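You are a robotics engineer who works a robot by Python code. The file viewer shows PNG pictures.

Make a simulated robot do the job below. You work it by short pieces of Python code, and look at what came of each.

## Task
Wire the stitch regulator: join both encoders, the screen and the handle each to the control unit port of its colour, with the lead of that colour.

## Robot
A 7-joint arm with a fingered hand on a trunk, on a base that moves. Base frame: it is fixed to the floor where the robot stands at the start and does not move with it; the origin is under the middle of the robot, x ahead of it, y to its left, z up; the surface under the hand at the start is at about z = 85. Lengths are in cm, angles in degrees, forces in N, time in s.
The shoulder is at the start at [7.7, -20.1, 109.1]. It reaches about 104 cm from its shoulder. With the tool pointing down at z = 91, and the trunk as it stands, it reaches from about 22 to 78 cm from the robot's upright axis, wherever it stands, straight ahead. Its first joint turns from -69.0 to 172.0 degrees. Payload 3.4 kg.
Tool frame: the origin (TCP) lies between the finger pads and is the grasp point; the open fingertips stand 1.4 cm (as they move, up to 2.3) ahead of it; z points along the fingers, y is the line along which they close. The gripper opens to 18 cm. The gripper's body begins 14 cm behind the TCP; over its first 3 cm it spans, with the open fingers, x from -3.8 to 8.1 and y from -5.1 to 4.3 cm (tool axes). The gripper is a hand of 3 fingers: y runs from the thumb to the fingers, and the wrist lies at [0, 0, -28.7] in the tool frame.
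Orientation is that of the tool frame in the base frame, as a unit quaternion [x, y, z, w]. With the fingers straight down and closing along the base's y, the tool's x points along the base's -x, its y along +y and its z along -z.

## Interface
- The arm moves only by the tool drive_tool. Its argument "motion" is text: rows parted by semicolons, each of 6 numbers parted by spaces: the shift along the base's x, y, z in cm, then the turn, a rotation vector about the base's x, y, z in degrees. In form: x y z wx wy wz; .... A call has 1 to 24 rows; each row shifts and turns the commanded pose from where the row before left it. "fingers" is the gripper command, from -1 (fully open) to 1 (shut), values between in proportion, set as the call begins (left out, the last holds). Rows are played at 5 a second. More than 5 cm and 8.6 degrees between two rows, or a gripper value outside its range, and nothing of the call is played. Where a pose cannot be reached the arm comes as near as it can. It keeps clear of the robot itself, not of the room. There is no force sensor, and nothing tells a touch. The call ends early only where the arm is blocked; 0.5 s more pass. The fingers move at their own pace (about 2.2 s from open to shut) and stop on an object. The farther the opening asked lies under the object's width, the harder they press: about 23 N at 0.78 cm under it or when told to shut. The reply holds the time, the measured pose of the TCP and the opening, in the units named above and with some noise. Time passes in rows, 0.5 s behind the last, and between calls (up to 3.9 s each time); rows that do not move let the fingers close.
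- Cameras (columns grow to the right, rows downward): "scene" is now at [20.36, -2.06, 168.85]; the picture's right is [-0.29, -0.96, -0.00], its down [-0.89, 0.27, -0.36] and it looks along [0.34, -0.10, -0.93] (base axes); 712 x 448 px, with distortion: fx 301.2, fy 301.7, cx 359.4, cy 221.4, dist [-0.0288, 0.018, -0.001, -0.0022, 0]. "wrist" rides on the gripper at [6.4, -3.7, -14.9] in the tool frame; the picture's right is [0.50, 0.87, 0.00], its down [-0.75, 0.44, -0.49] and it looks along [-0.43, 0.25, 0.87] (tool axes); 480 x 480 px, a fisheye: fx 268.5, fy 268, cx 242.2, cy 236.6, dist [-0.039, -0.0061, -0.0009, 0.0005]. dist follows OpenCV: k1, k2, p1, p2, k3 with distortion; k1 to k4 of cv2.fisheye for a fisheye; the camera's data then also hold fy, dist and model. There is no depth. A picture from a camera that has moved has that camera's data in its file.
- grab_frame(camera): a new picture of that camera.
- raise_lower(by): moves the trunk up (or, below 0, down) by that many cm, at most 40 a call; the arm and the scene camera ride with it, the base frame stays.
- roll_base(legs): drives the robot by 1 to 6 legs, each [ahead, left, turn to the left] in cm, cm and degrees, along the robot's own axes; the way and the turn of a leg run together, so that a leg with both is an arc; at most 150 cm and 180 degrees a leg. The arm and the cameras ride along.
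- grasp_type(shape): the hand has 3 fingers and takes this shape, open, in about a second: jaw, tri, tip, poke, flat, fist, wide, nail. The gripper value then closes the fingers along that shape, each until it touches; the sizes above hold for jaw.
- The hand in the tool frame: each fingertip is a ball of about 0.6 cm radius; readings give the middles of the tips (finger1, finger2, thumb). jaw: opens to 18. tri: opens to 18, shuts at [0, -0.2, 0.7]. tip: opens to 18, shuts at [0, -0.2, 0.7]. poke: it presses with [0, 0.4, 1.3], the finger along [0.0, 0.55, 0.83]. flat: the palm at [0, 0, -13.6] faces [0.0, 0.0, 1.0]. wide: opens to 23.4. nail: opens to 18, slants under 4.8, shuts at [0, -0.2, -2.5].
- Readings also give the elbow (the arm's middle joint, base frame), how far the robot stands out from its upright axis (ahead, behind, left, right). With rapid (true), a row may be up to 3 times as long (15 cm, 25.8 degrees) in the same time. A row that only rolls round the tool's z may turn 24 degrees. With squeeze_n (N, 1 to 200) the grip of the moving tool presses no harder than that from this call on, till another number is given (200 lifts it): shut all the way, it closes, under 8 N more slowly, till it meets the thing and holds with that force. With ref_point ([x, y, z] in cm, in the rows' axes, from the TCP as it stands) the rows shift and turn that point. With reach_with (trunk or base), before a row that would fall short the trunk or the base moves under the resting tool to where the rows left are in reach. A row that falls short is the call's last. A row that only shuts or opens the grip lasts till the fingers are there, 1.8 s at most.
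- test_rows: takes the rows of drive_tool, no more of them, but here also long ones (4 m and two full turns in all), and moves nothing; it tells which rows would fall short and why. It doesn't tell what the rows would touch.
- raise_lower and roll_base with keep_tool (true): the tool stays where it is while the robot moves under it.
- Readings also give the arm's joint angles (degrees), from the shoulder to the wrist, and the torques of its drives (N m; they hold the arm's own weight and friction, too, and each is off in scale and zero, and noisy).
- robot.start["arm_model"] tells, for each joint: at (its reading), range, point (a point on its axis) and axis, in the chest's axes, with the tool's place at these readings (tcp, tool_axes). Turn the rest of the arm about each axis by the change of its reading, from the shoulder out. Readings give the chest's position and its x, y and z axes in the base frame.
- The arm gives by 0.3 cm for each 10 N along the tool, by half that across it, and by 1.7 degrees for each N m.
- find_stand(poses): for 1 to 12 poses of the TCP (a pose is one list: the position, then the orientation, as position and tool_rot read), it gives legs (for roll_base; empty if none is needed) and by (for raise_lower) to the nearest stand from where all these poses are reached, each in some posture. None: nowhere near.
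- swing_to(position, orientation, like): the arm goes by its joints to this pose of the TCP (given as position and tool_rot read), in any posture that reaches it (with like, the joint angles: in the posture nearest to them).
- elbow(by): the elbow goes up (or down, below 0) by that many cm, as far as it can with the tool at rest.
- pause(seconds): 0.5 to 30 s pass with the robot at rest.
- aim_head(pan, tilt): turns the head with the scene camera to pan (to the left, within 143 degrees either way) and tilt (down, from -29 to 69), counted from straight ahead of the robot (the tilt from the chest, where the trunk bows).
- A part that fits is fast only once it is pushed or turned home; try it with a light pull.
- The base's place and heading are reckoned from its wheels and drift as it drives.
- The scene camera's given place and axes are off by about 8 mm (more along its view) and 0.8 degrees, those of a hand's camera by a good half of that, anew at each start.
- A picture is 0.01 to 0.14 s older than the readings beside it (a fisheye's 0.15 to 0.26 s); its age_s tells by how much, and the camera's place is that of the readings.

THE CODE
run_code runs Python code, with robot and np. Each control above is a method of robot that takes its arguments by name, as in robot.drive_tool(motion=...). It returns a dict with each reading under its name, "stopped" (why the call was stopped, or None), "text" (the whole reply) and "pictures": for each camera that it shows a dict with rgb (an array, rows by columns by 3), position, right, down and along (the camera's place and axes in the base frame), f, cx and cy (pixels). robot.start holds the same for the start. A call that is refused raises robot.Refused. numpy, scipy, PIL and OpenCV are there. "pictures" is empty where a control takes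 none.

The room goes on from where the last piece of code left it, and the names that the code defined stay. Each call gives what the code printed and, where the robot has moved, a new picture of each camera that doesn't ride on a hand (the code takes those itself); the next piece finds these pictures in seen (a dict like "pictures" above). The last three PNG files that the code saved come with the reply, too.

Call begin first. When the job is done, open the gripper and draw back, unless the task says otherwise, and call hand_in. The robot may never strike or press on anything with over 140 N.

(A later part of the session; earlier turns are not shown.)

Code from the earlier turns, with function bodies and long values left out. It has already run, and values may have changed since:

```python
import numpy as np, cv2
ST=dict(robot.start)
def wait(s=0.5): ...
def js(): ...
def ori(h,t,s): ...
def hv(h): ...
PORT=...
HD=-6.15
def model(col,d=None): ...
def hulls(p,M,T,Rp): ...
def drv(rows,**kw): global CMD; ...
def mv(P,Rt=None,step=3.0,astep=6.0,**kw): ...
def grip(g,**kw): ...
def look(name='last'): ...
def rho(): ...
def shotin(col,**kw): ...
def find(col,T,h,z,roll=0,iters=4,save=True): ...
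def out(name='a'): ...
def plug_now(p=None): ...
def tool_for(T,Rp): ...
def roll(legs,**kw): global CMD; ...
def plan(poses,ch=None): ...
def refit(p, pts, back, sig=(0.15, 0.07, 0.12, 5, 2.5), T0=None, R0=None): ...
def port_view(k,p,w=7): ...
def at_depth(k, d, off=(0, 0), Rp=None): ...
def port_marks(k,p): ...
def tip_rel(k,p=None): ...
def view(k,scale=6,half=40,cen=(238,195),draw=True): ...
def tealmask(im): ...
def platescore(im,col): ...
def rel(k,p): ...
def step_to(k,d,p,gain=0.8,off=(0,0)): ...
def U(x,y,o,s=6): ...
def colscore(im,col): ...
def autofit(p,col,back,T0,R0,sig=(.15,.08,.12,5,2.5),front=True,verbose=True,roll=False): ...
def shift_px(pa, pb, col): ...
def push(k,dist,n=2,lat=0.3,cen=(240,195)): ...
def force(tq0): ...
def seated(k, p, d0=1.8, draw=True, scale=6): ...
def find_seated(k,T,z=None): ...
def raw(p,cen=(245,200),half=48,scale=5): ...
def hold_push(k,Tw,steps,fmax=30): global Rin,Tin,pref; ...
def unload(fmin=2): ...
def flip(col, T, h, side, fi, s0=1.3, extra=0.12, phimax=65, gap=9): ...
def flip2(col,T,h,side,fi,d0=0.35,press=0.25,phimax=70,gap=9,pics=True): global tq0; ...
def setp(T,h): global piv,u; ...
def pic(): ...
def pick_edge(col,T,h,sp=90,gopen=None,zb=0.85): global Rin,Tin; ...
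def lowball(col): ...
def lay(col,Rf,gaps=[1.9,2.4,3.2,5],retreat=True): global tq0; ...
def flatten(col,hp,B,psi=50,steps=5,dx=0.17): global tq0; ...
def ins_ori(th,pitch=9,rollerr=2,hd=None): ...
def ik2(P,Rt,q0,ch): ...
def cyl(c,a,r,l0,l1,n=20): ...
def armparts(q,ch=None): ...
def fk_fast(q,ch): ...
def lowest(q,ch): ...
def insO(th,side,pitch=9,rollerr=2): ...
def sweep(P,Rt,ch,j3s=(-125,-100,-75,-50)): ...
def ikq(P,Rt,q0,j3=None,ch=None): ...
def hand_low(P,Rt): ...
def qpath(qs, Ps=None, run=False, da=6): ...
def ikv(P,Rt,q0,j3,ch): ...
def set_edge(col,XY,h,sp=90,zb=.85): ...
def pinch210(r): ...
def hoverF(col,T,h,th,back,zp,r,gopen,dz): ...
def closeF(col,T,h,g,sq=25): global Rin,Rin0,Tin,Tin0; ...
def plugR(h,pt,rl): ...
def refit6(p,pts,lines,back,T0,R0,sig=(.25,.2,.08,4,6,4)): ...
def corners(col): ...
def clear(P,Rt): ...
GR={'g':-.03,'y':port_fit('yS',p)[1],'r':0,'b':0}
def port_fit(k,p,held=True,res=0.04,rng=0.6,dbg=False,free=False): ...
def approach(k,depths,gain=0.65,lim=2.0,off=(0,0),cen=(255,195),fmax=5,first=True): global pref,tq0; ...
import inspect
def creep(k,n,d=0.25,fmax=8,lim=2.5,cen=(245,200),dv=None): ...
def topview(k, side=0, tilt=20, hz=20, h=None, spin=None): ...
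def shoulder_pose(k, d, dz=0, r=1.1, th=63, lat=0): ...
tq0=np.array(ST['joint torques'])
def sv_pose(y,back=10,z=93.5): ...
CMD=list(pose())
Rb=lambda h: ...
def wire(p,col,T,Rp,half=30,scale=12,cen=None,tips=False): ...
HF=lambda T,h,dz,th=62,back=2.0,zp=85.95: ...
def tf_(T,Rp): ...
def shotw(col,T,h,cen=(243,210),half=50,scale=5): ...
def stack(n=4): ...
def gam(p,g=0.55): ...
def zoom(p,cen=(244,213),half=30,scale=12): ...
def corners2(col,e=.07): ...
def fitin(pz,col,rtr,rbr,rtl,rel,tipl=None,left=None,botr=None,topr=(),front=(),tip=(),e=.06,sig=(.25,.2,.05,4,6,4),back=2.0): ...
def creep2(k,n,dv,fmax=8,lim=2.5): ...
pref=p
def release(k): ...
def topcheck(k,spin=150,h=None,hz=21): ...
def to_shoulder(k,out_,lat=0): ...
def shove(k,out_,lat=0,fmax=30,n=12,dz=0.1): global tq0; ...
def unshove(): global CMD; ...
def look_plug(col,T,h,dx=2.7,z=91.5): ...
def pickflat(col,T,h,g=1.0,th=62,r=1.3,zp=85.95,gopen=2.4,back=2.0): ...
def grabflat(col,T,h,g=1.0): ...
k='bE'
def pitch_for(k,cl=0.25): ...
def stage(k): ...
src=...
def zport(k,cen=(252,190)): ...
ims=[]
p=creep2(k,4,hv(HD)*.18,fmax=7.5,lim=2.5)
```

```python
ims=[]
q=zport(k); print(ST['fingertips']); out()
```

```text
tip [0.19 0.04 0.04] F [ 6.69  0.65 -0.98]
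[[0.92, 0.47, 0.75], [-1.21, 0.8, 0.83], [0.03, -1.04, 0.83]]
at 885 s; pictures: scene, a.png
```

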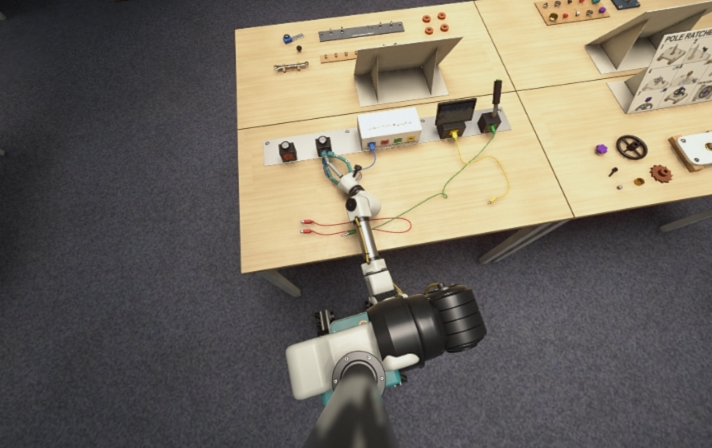

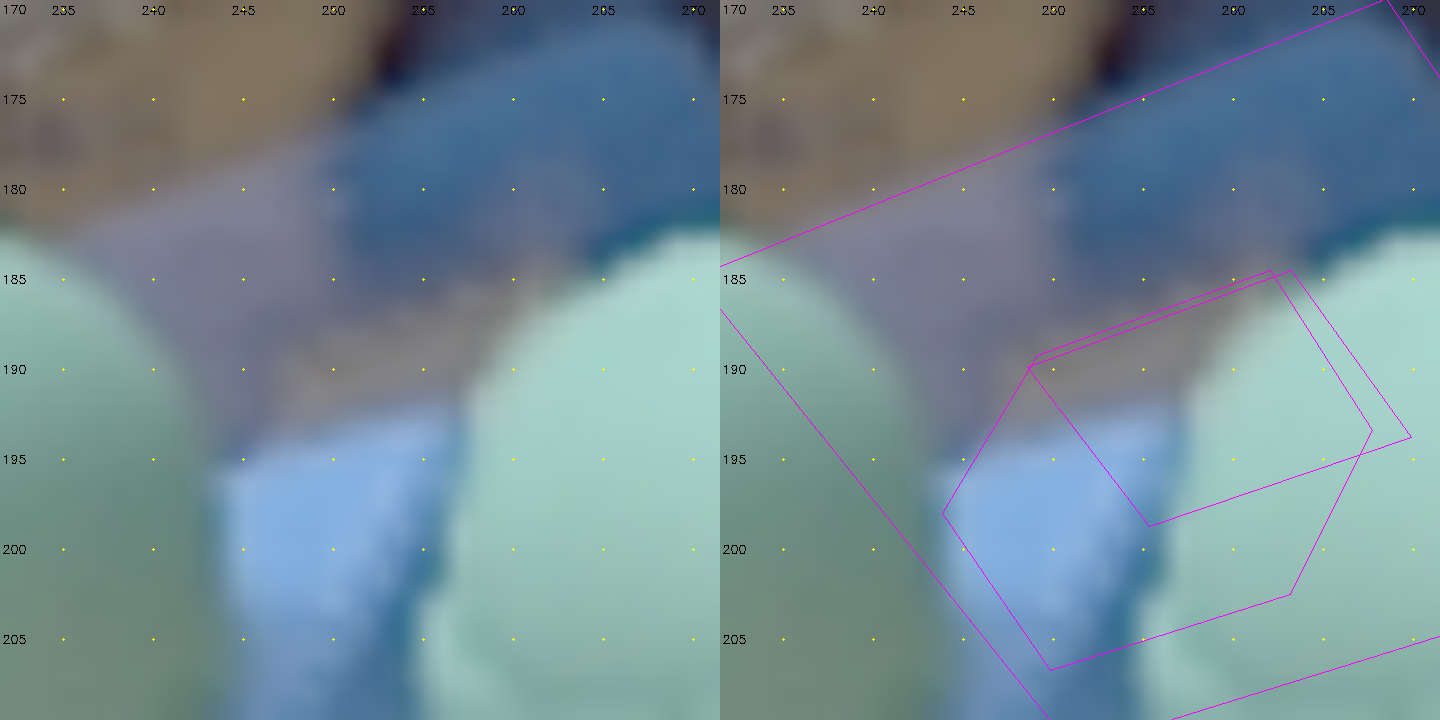

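```python
ims=[]
print(grip(0.65,squeeze_n=25)); wait(.5)
p=look(); ims.append(zoom(gam(p,.65),cen=(246,206),half=40,scale=6)); print(force(tq0),shift_px(pref,p,'b')); pref=p
p=creep2(k,5,hv(HD)*.18+np.array([0,0,-.02]),fmax=16,lim=3); print(ST['fingertips']); out()
```

```text
(0.82, [[0.58, 0.28, 0.6], [-1.07, 0.79, 0.77], [0.01, -1.08, 0.72]])
[4.06 0.72 0.09] (array([-1.,  3.]), 0.9689922332763672)
tip [ 0.36 -0.06  0.13] F [ 8.42  1.47 -1.09] slip [-0.5   0.25] 0.99 gap 0.86
tip [ 0.5   0.03 -0.02] F [ 6.22  1.04 -0.64] slip [-0.5  1. ] 0.99 gap 0.85
tip [ 0.75  0.02 -0.04] F [ 9.33  0.57 -1.92] slip [-0.5   1.25] 0.96 gap 0.85
tip [ 0.81  0.04 -0.08] F [12.28  1.63 -1.84] slip [-0.75  1.25] 0.98 gap 0.86
tip [ 1.01 -0.2  -0.04] F [14.93  2.43 -1.8 ] slip [-1.75  1.75] 0.98 gap 0.91
[[0.36, 0.31, 0.49], [-1.07, 0.82, 0.72], [0.01, -1.08, 0.72]]
at 894 s; pictures: scene, a.png
```

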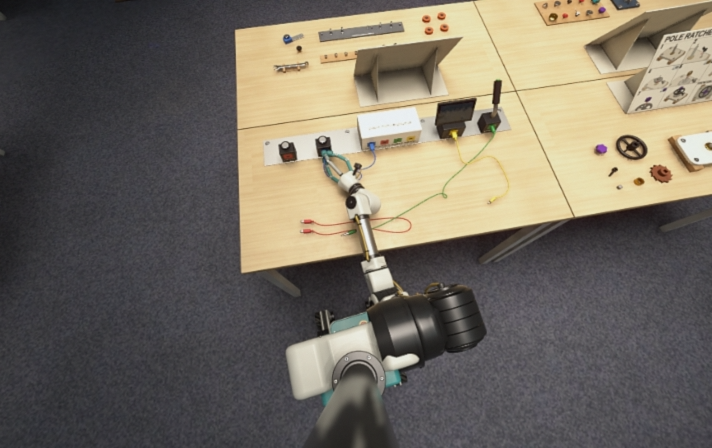

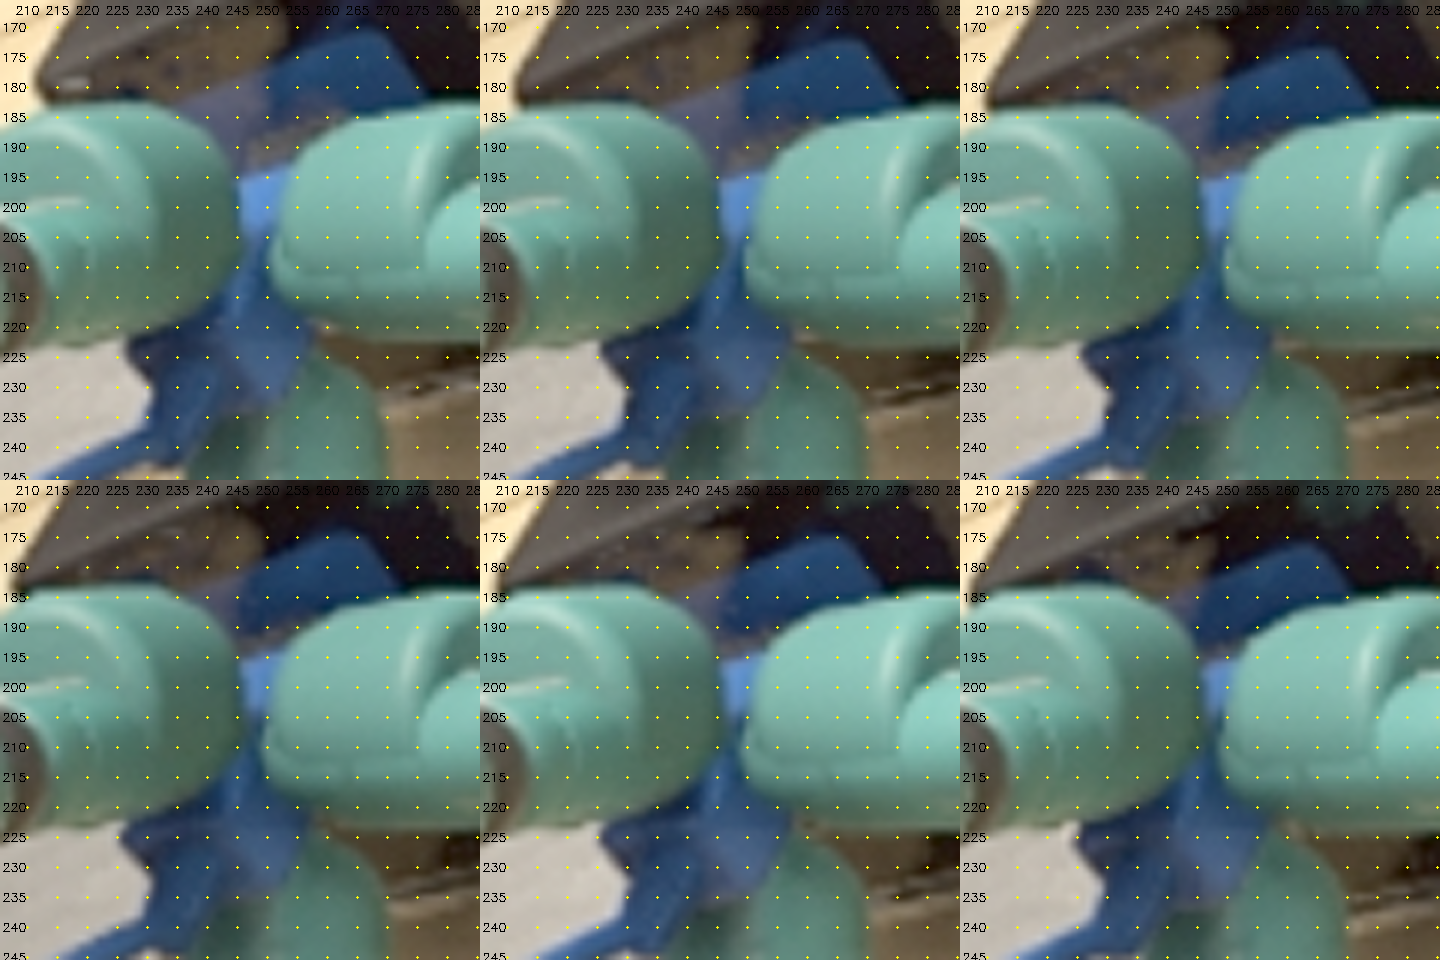

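```python
ims=[]
p=creep2(k,3,hv(HD)*.18+np.array([0,0,-.04]),fmax=19,lim=4.5); print(ST['fingertips'])
release(k); out()
```

```text
tip [ 1.07 -0.15  0.07] F [14.93  1.94 -1.83] slip [-2.25  3.  ] 0.96 gap 0.92
tip [ 1.2  -0.28 -0.09] F [18.21  3.96 -3.19] slip [-3.25  3.5 ] 0.93 gap 0.93
stop
[[0.3, 0.17, 0.45], [-0.99, 0.83, 0.69], [0.01, -1.08, 0.72]]
 F [18.21  3.96 -3.19]
 F [ 7.63  2.65 -1.42]
 F [ 3.89  2.37 -1.35]
 F [ 0.92  1.8  -1.51]
at 905 s; pictures: scene, a.png
```

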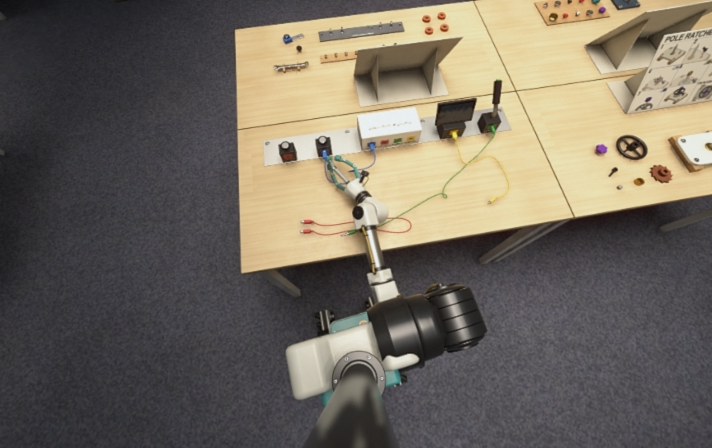

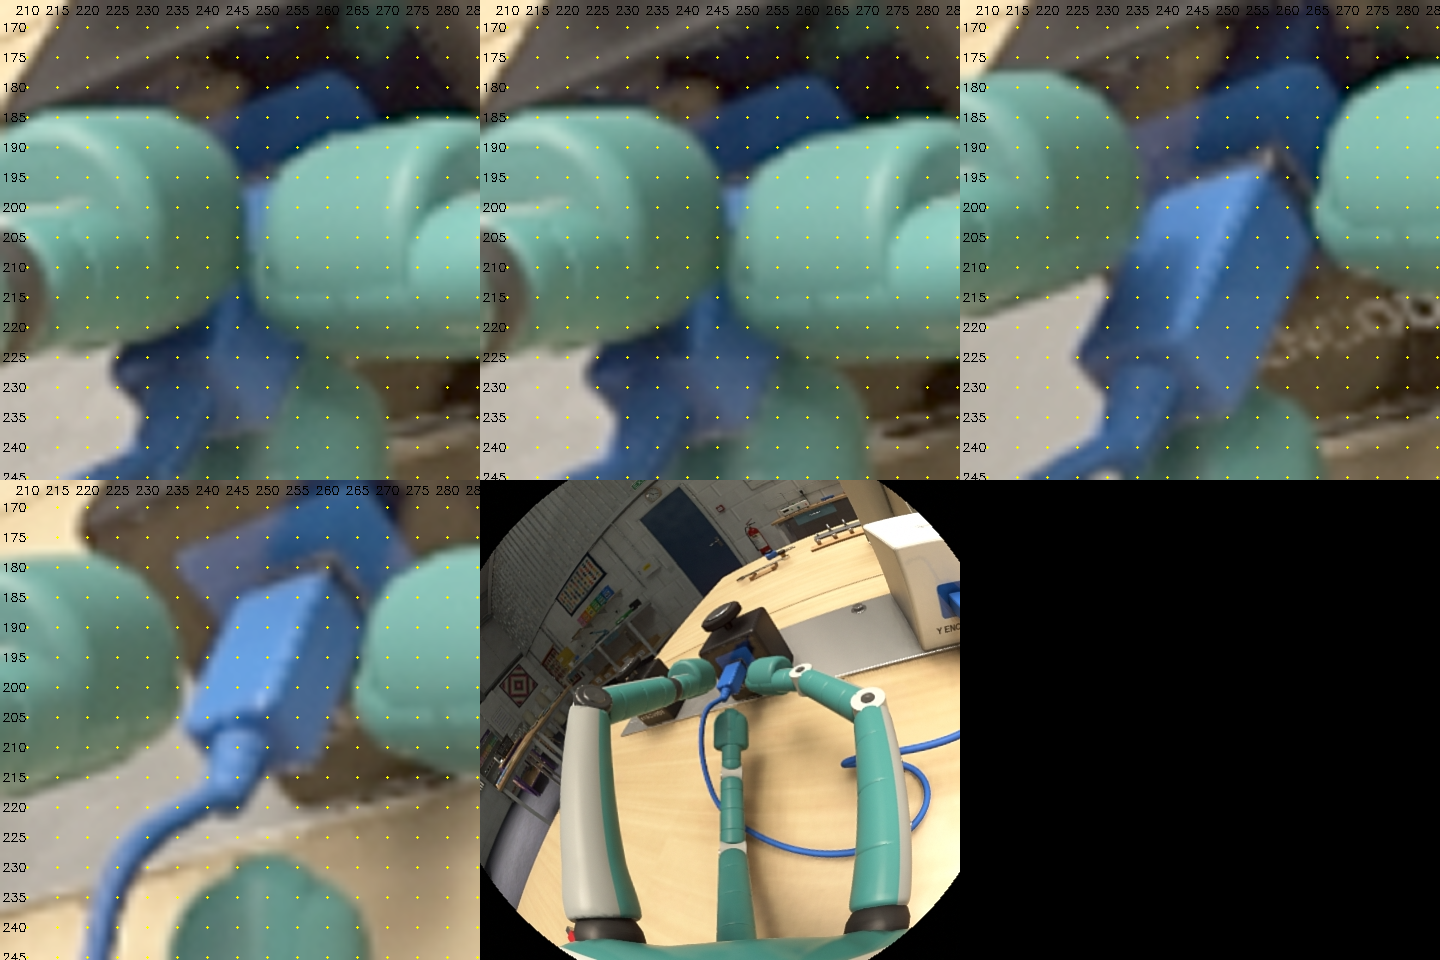

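```python
ims=[]
mv(CMD[0]-hv(HD)*1.0-hv(HD+90)*1.5+np.array([0,0,.5]),step=1); mv(CMD[0]+[0,0,3],step=1.5)
plan([shoulder_pose(k,1.6,dz=5),shoulder_pose(k,1.6,dz=0)])
to_shoulder(k,.5); out()
```

```text
[70.3 16.6 95.2] [ 21.   8. -41.  93. -29. -62. 116.] 0.0 0.0 [16.09  0.21 98.08]
[70.3 16.6 90.2] [ 18.   7. -40.  87. -34. -55. 120.] 0.0 0.0 [14.55  0.88 97.37]
[70.33, 16.62, 95.46] [13.2, -10.3, -22.0, 92.7, -37.3, -53.4, 94.8] [11.58, 11.72, 96.8] [-1.41, 23.46, 133.05]
at 912 s; pictures: scene, a.png
```

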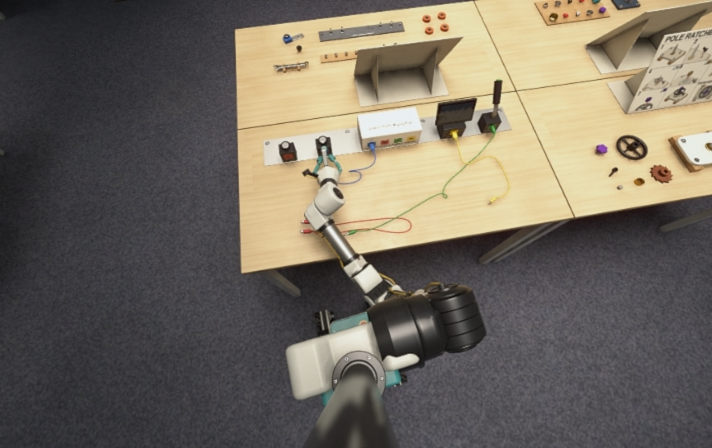

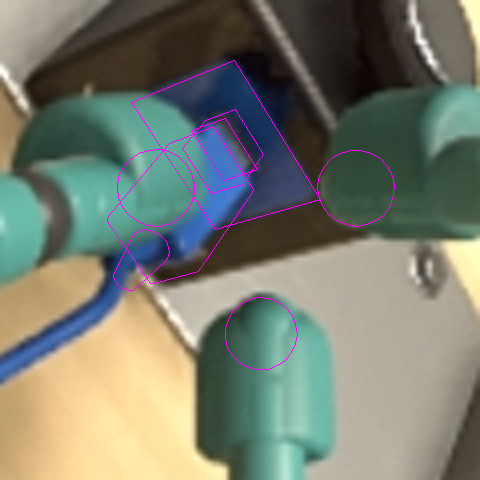

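```python
ims=[]
shove(k,.5,lat=.12,dz=0.1,fmax=27); out()
```

```text
(array([-0.04,  0.01,  0.08]), array([-0.11, -0.31,  0.29]))
(0.58, [[0.39, 0.31, 0.59], [-0.69, 0.48, 0.77], [0.09, -0.76, 0.78]])
fwd 0.20 left -0.00 up 0.13 F [ 0.48 -0.75  0.43] gap 0.49
fwd 0.37 left 0.10 up 0.14 F [ 1.83 -0.01  0.7 ] gap 0.49
fwd 0.39 left -0.03 up 0.18 F [7.63 0.48 0.48] gap 0.55
fwd 0.43 left -0.02 up 0.13 F [11.58 -0.29 -0.87] gap 0.6
fwd 0.62 left -0.03 up -0.03 F [15.6  -0.68 -0.35] gap 0.69
fwd 1.04 left 0.11 up 0.04 F [11.02 -0.44  1.01] gap 0.64
fwd 1.07 left 0.07 up 0.04 F [16.36 -0.49  0.53] gap 0.66
fwd 1.00 left -0.11 up 0.01 F [20.38  0.52  0.04] gap 0.83
fwd 1.12 left 0.14 up -0.09 F [27.13  0.17 -0.28] gap 0.84
at 929 s; pictures: scene, a.png
```

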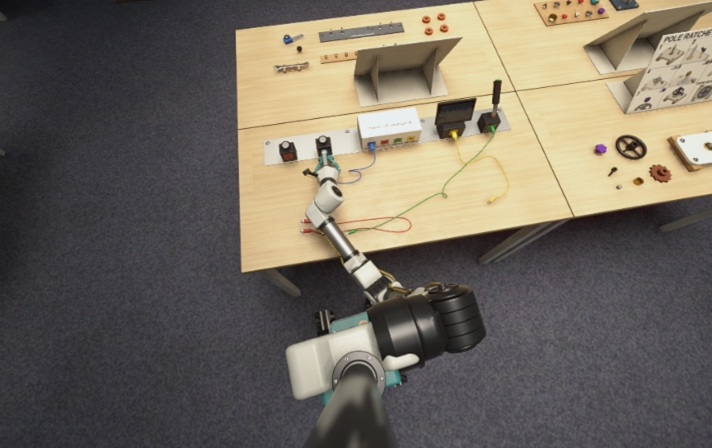

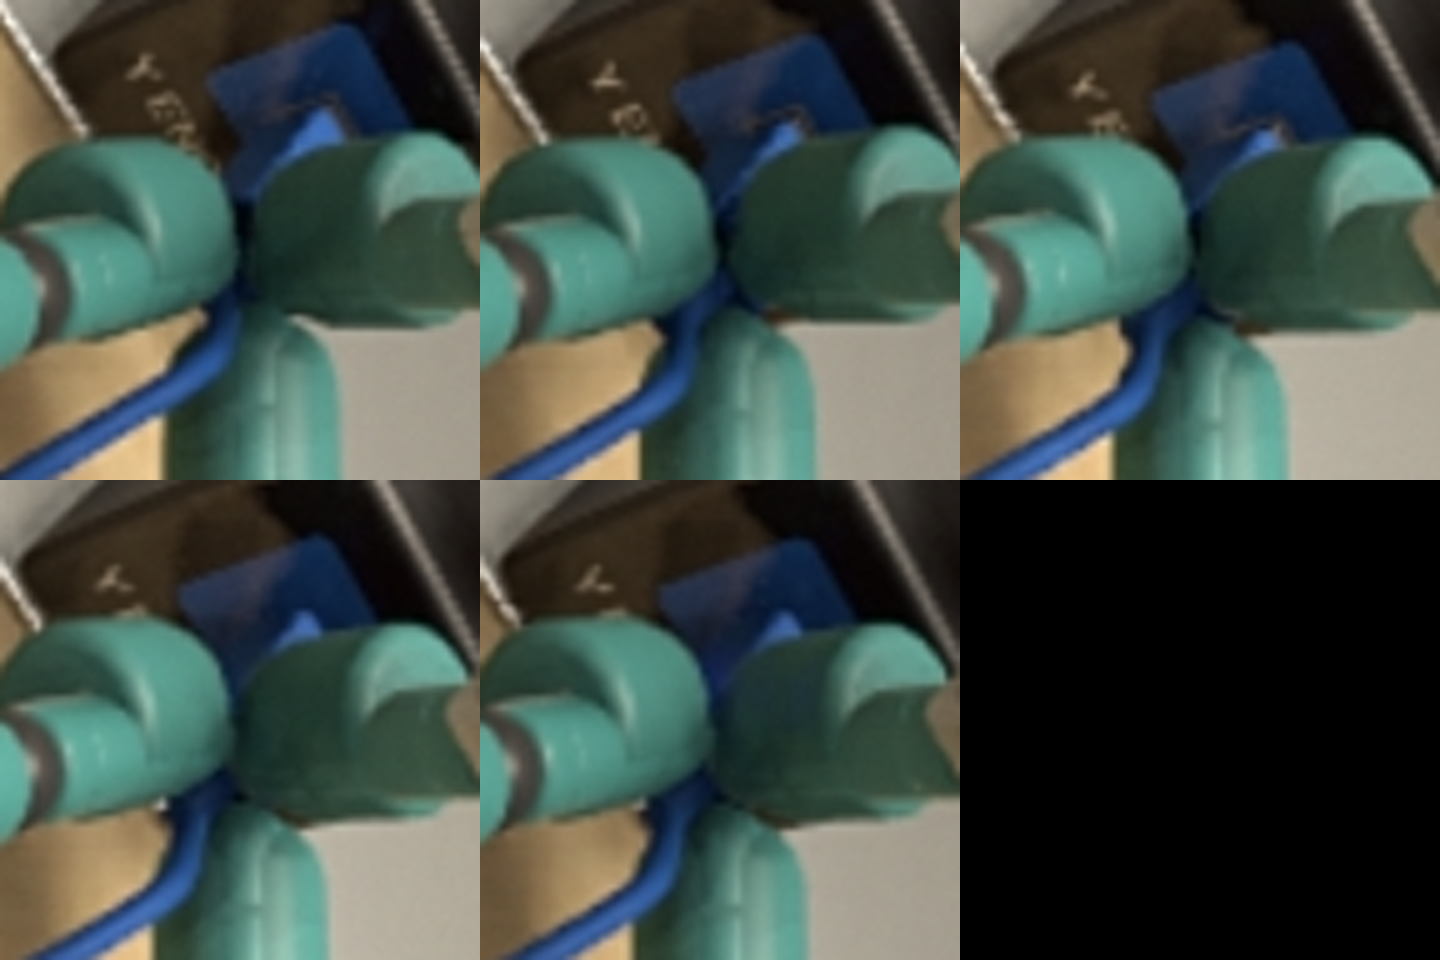

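```python
ims=[]
unshove(); p=topcheck(k); out()
```

```text
F [27.13  0.17 -0.28]
 F [14.46  0.31 -0.37]
 F [ 4.95 -0.77  1.04]
 F [ 4.08 -0.78  0.32]
[70.28, 15.32, 94.35] [46.4, -14.8, -6.0, 68.6, -7.6, -101.9, 123.1] [29.24, 14.08, 109.53] [-1.22, 23.45, 133.16]
at 941 s; pictures: scene, a.png
```

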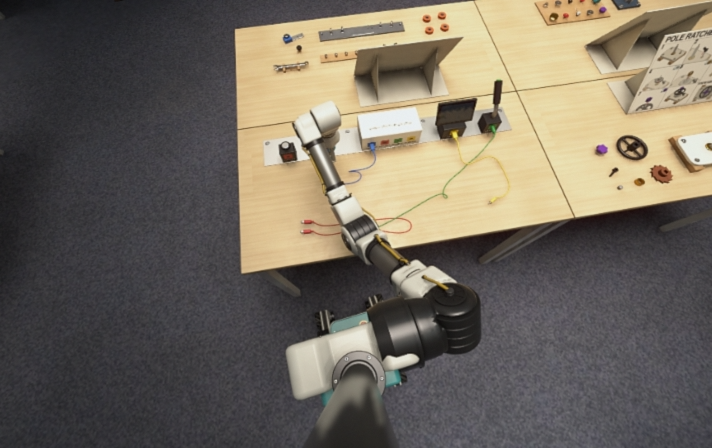

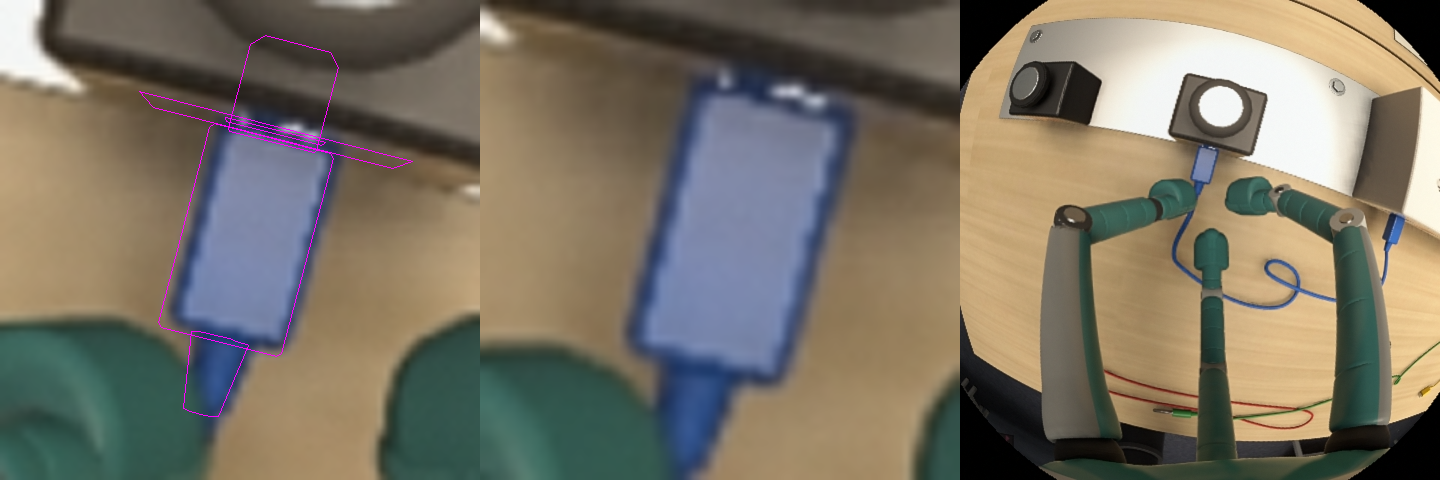

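```python
ims=[]
Tr1=np.array([48.3,31.0,85.83]); Tr2=np.array([44.5,31.9,85.83])
P=Tr1+hv(76-90)*2.7+hv(76); P[2]=91.5
plan([(P,ori(51,42,172)),hoverF('r',Tr1,76,62,2.0,85.95,1.3,2.4,0)])
mv(CMD[0]+[-4,2,5],step=3)
Tr1,hr1=look_plug('r',Tr1,76); Tr2,hr2=find('r',Tr2,76,85.83,roll=90); out()
```

```text
[51.2 31.3 91.5] [ 20.  20. -47. 120.  26. -74. 106.] 0.0 0.0 [15.09 -7.61 99.24]
[47.7 28.8 86.9] [ 23.  41. -52. 112.  78. -37.  19.] 0.0 0.0 [ 13.97 -19.68 105.48]
[51.07, 31.58, 91.48] [8.5, -1.2, -29.6, 119.0, 16.3, -86.2, 82.6] [8.65, 6.15, 95.23] [-1.39, 23.32, 133.1]
find [48.46 30.78 85.83] 77.0 27.4
find [44.63 31.8  85.83] 77.7 25.5
at 946 s; pictures: scene, a.png
```

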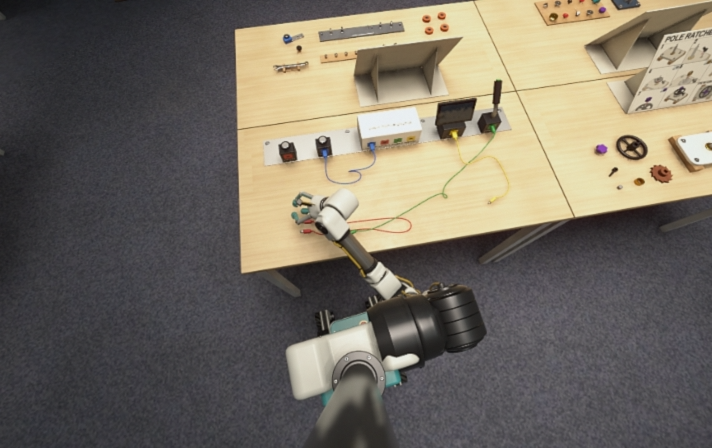

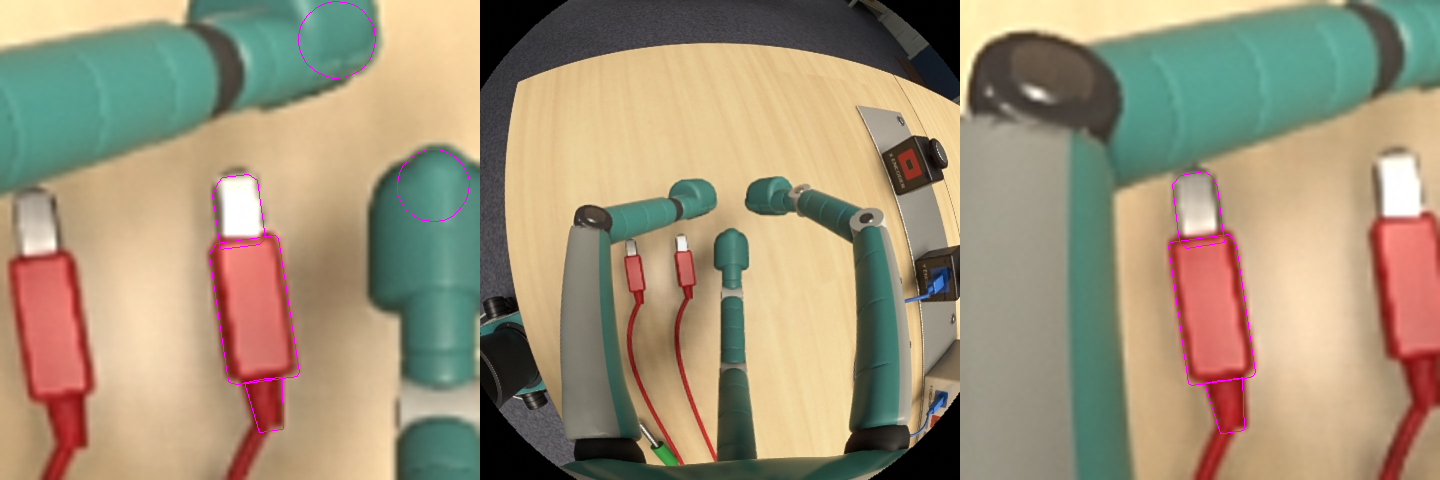

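```python
ims=[]
pickflat('r',Tr1,hr1); js(); print(lowest(ST['joint angles'],None)); out()
```

```text
[47.9 28.5 86.9] [ 17.  36. -42. 110.  77. -46.  15.] 0.0 0.0 [ 12.08 -17.23 102.71]
[47.82, 28.65, 91.43] [9.4, 23.9, -25.2, 116.3, 68.4, -64.3, 16.3] [8.95, -10.79, 98.36] [-1.48, 23.14, 133.13]
(array([-0.06, -0.09, -0.06]), array([-0.06,  0.13, -0.03]))
[-0.4  -0.87 -0.04] [[48.31 30.12 88.15]
 [49.56 28.48 85.89]
 [46.51 29.12 85.82]]
[47.77, 28.73, 86.95] [8.1, 23.1, -26.2, 110.9, 69.4, -61.3, 10.3] [8.05, -10.03, 97.8] [-1.47, 23.14, 133.13]
8.946056726641586
at 953 s; pictures: scene, a.png
```

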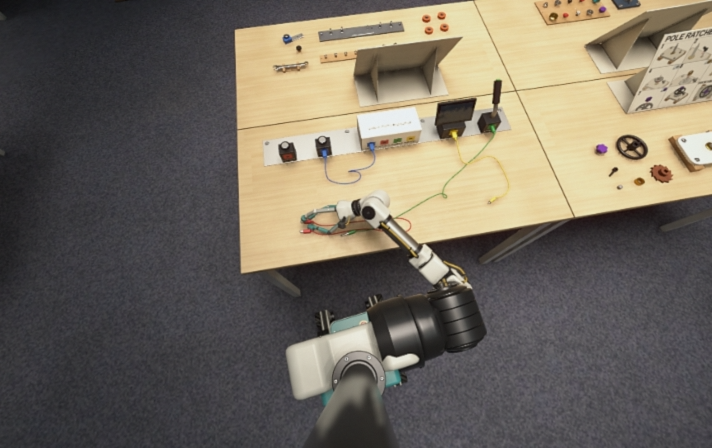

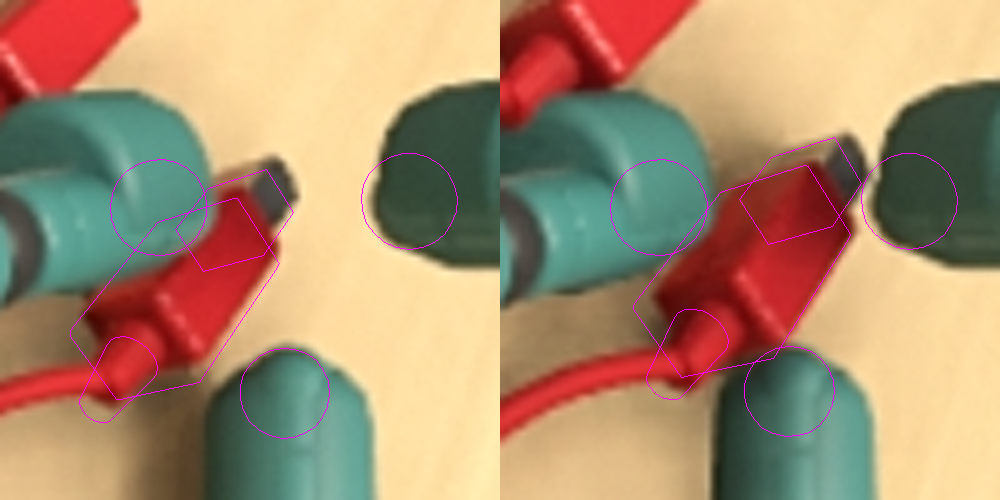

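```python
ims=[]
p=grabflat('r',Tr1,hr1)
way=[((49,30,92),(76,0,0)),((52,22,93.5),(62,-6,5)),((55,12,94),(45,-8,25)),((59,2,94),(22,0,55)),((62,-5,93.5),(3,5,75)),((64.5,-8,92.5),(HD,10,88))]
poses=[tool_for(T,plugR(*a)) for T,a in way]; plan(poses)
for i,(P,Rt) in enumerate(poses):
    mv(P,Rt,step=2.5,astep=6); js()
wait(.5); pz=stack(); ims.append(pz['rgb'].copy()); out(); ims=[zoom(gam(pz,.75))]; out('b'); print(rho(),ST['finger_gap'])
```

```text
pinch point in plug frame [-1.87 -0.25 -0.  ]
ct [48.01 28.61 86.91] gap 1.06 (array([0.79, 1.26, 1.29]), array([0.6 , 0.67, 0.77])) [11.18, 3.82, 3.99, 8.27, -0.04, 0.34, -0.09]
ct [47.97 28.52 89.59] gap 1.28 (array([0.6 , 1.26, 1.25]), array([0.53, 0.69, 0.64])) [11.01, 4.13, 4.1, 7.9, -0.01, 0.45, -0.16]
[48.5 27.8 93.1] [ 20.  39. -41. 117.  75. -48.  24.] 0.0 0.0 [ 13.16 -19.21 104.52]
[51.  19.9 94.3] [ 11.  46. -33. 119.  79. -36.  28.] 0.0 0.0 [  8.02 -23.26 106.16]
[53.7 10.  94.7] [  0.  44. -13. 114.  93. -40.  34.] 0.0 0.0 [  3.26 -22.93 104.89]
[57.3  0.3 94.6] [ -4.  39.   0. 110.  92. -42.  65.] 0.0 0.0 [  1.04 -21.08 103.13]
[59.9 -6.2 94. ] [ -7.  26.  11. 108.  80. -40.  88.] 0.0 0.0 [ -0.72 -14.21  98.67]
[62.2 -8.8 92.9] [ -5.  21.  12. 106.  72. -36. 104.] 0.0 0.0 [  0.21 -10.85  97.14]
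[48.36, 28.09, 92.93] [10.2, 24.8, -24.8, 118.0, 68.1, -64.5, 19.3] [9.43, -11.47, 98.7] [-1.46, 23.14, 133.13]
[50.97, 20.08, 94.33] [1.7, 27.3, -13.0, 119.9, 72.4, -57.7, 22.0] [4.57, -13.57, 98.44] [-1.45, 23.11, 133.13]
[53.67, 10.0, 94.64] [-2.9, 28.8, -0.1, 115.6, 83.0, -56.0, 34.1] [2.03, -14.82, 99.19] [-1.38, 23.05, 133.06]
[57.04, 0.47, 94.38] [-4.4, 28.5, 8.4, 111.0, 84.1, -53.0, 65.3] [0.75, -15.13, 99.48] [-1.38, 23.02, 133.06]
[59.78, -6.0, 93.63] [-6.3, 21.5, 13.8, 109.6, 76.4, -44.7, 87.1] [-0.52, -11.03, 97.53] [-1.39, 23.03, 133.1]
[62.19, -8.67, 92.8] [-4.0, 15.7, 15.4, 106.8, 69.5, -40.6, 101.8] [0.63, -7.69, 95.88] [-1.38, 23.07, 133.1]
(array([0.52, 1.2 , 1.22]), array([0.47, 0.73, 0.7 ])) 1.22
at 968 s; pictures: scene, a.png, b.png
```

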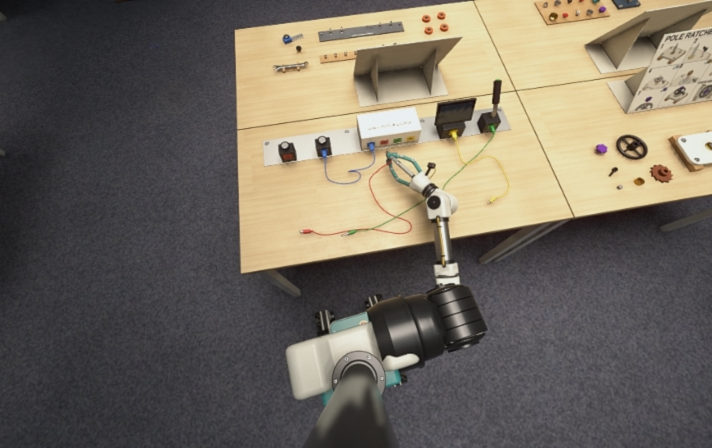

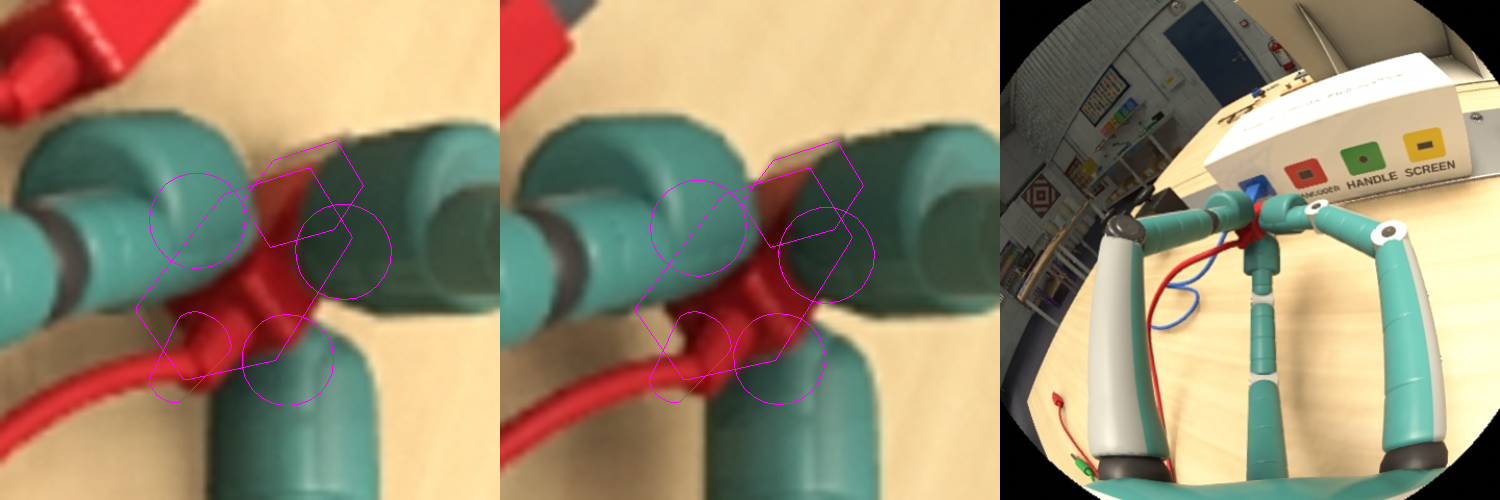

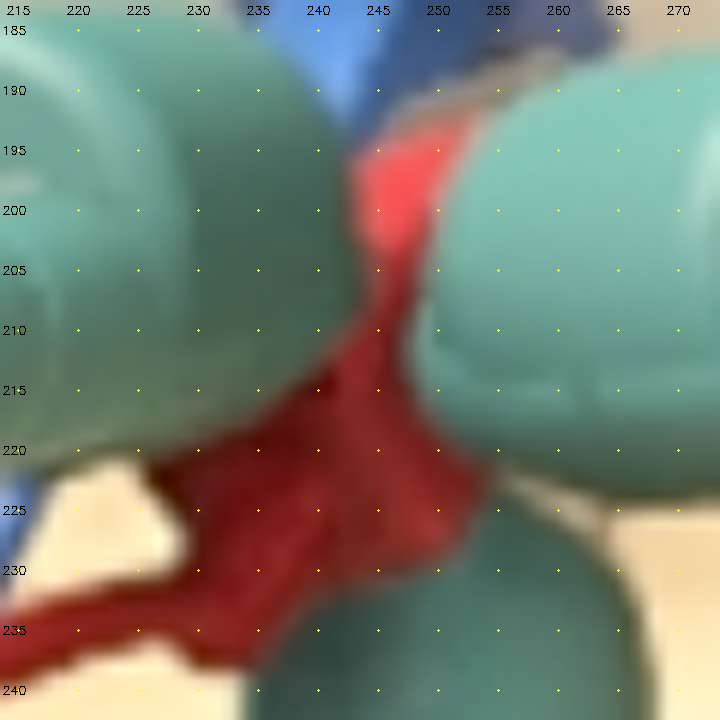

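```python
ims=[]
Tin,Rin=fitin(pz,'r',(242.5,216),(250.5,228.5),(224.3,220.5),(232,235.5),(246.3,191),(228.7,226.5),(254,222),[(247.3,204),(251,196)],[(244,195.2),(252.5,192.3)],[(257,187.3)],e=.08)
out('b'); ims=[]
k='rC'; PORT[k]=np.array([72.42,-9.02,89.35])
pt=pitch_for(k); print('pitch',pt); RI=plugR(HD,pt,90)
stage(k); out()
```

```text
refit dx,dy,dz,pitchdown,yaw,roll [ 0.17 -0.14 -0.03 -1.93  4.93 -1.07] res [-1.18 -1.56  0.71 -0.51 -0.56  0.75 -0.52 -0.87 -0.75 -0.61 -1.09  0.1  -0.72 -1.99 -1.35 -0.63  2.15]
tip in tool [0.59 0.25 3.82] axis [0.35 0.17 0.92]
pitch 6.5
[64.46, -9.02, 90.79] [-1.7, 11.7, 14.9, 101.9, 68.2, -35.1, 99.1] [2.22, -4.87, 95.52] [-1.37, 23.09, 133.1]
wrist low 4.3204407721760845
tip depth,left,up [-3.96  0.09  0.96] cmd-meas [-0.11 -0.22  0.23] gap 1.22 tq [9.02, 7.27, 2.2, 9.17, 0.02, 0.43, -0.17]
rC onplane [72.42 -8.99 89.51] onz [72.77 -8.85 89.35] size [3.36 2.73] 0.98
(array([72.42, -8.98, 89.5 ]), np.float64(-0.05940554277121257), np.float64(0.8308903789178231))
tip depth,left,up [-2.87  0.08  0.13] cmd-meas [-0.12 -0.24  0.17] gap 1.27 tq [9.04, 7.19, 2.02, 9.26, 0.04, 0.41, -0.18]
rC onplane [72.42 -8.99 89.46] onz [72.66 -8.89 89.35] size [3.36 2.73] 0.99
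(array([72.42, -8.98, 89.45]), np.float64(-0.06053844662711949), np.float64(0.8257445813191954))
(array([-0.25,  0.  ]), 0.9874433875083923)
at 973 s; pictures: scene, b.png, dbg.png, a.png
```

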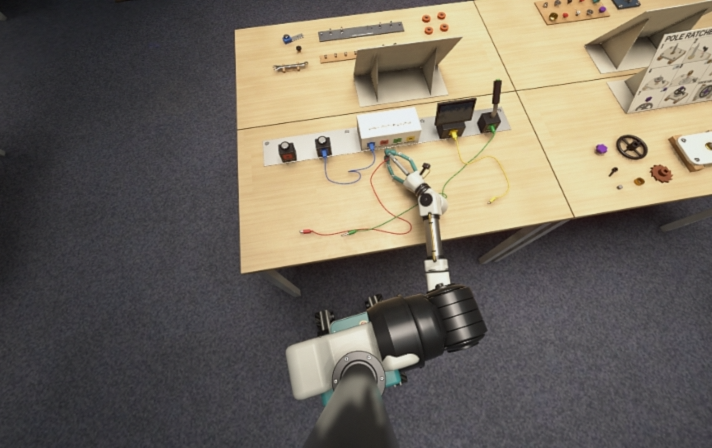

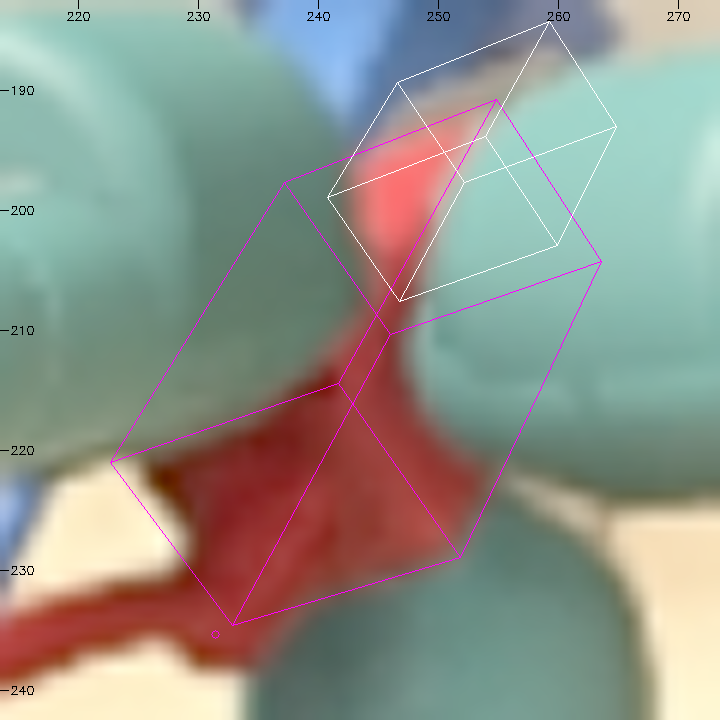

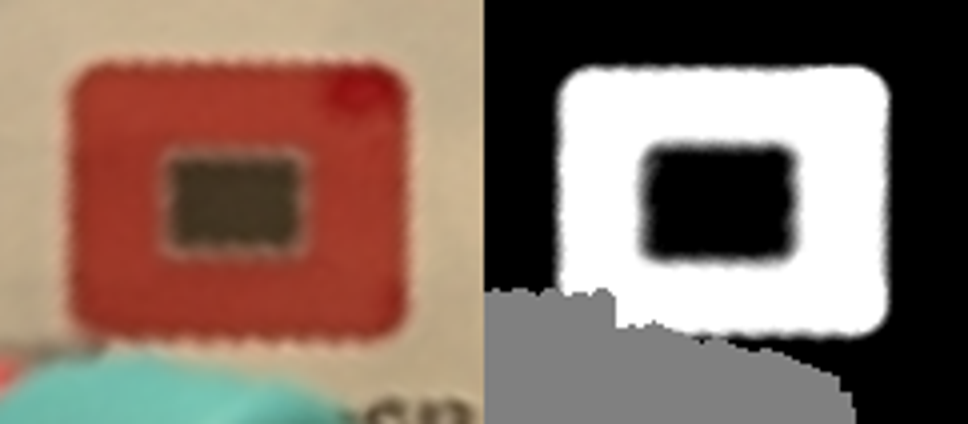

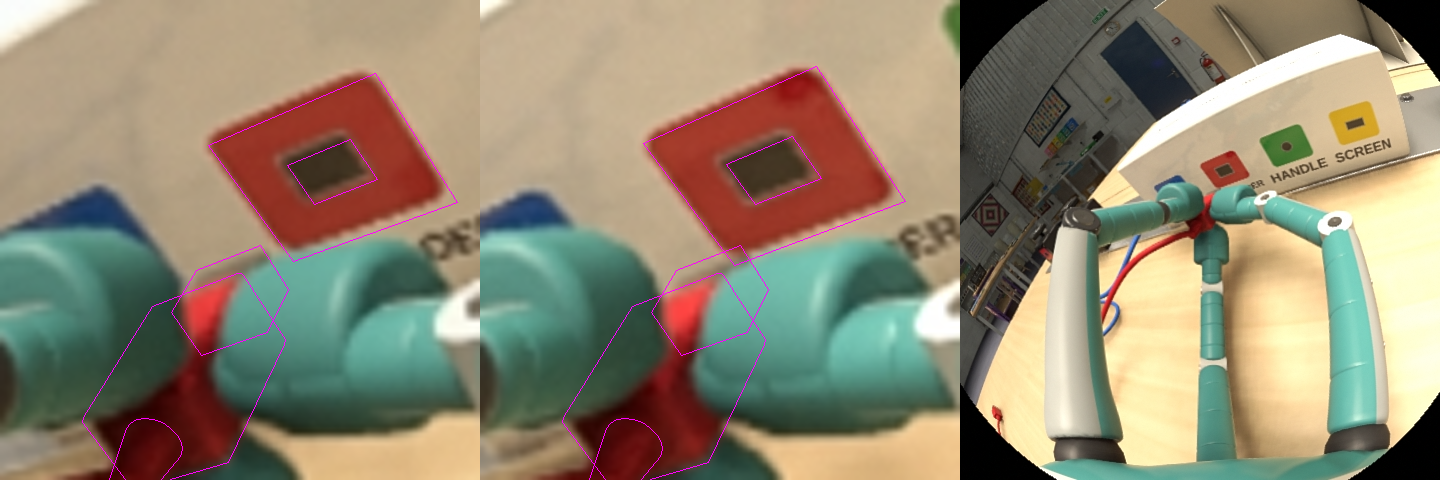

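```python
ims=[]
GR['r']=-0.05; PORT[k]=np.array([72.48,-8.97,89.43])
p=approach(k,[-2.0,-1.2,-.6,-.15],cen=(250,195),off=(-.07,0)); out(); ims=[]; q=zport(k); out('b')
```

```text
tip depth,left,up [-2.92  0.02  0.04] cmd-meas [-0.12 -0.24  0.19] gap 1.25 tq [9.79, 8.01, 2.28, 9.15, 0.05, 0.39, -0.14]
  rel [-2.92  0.01  0.05]
tip depth,left,up [-2.15 -0.24  0.05] cmd-meas [ 0.05 -0.05  0.14] gap 1.27 tq [10.21, 7.34, 2.11, 9.19, -0.06, 0.38, -0.13]
  rel [-2.15 -0.2   0.1 ] shift [ 0.25 -0.5 ] 0.97 F [0. 0. 0.]
tip depth,left,up [-1.12 -0.04 -0.08] cmd-meas [-0.04 -0.15  0.2 ] gap 1.26 tq [10.69, 7.86, 2.09, 9.42, 0.01, 0.41, -0.15]
  rel [-1.12 -0.09  0.01] shift [ 0.   -0.25] 0.98 F [0.24 0.02 0.44]
tip depth,left,up [-0.73 -0.03 -0.12] cmd-meas [ 0.08 -0.17  0.24] gap 1.27 tq [10.92, 7.24, 2.09, 9.64, -0.03, 0.4, -0.1]
  rel [-0.73 -0.06 -0.03] shift [-0.25 -0.25] 0.98 F [0.52 0.25 0.57]
tip depth,left,up [-0.02 -0.03 -0.03] cmd-meas [-0.04 -0.16  0.16] gap 1.23 tq [11.59, 7.2, 2.05, 9.5, 0.03, 0.4, -0.17]
  rel [-0.02  0.03  0.04] shift [0.   0.25] 0.97 F [2.15 0.55 0.3 ]
tip [-0.03 -0.03 -0.01] F [ 0.97 -0.09  0.22]
at 982 s; pictures: scene, a.png, b.png
```

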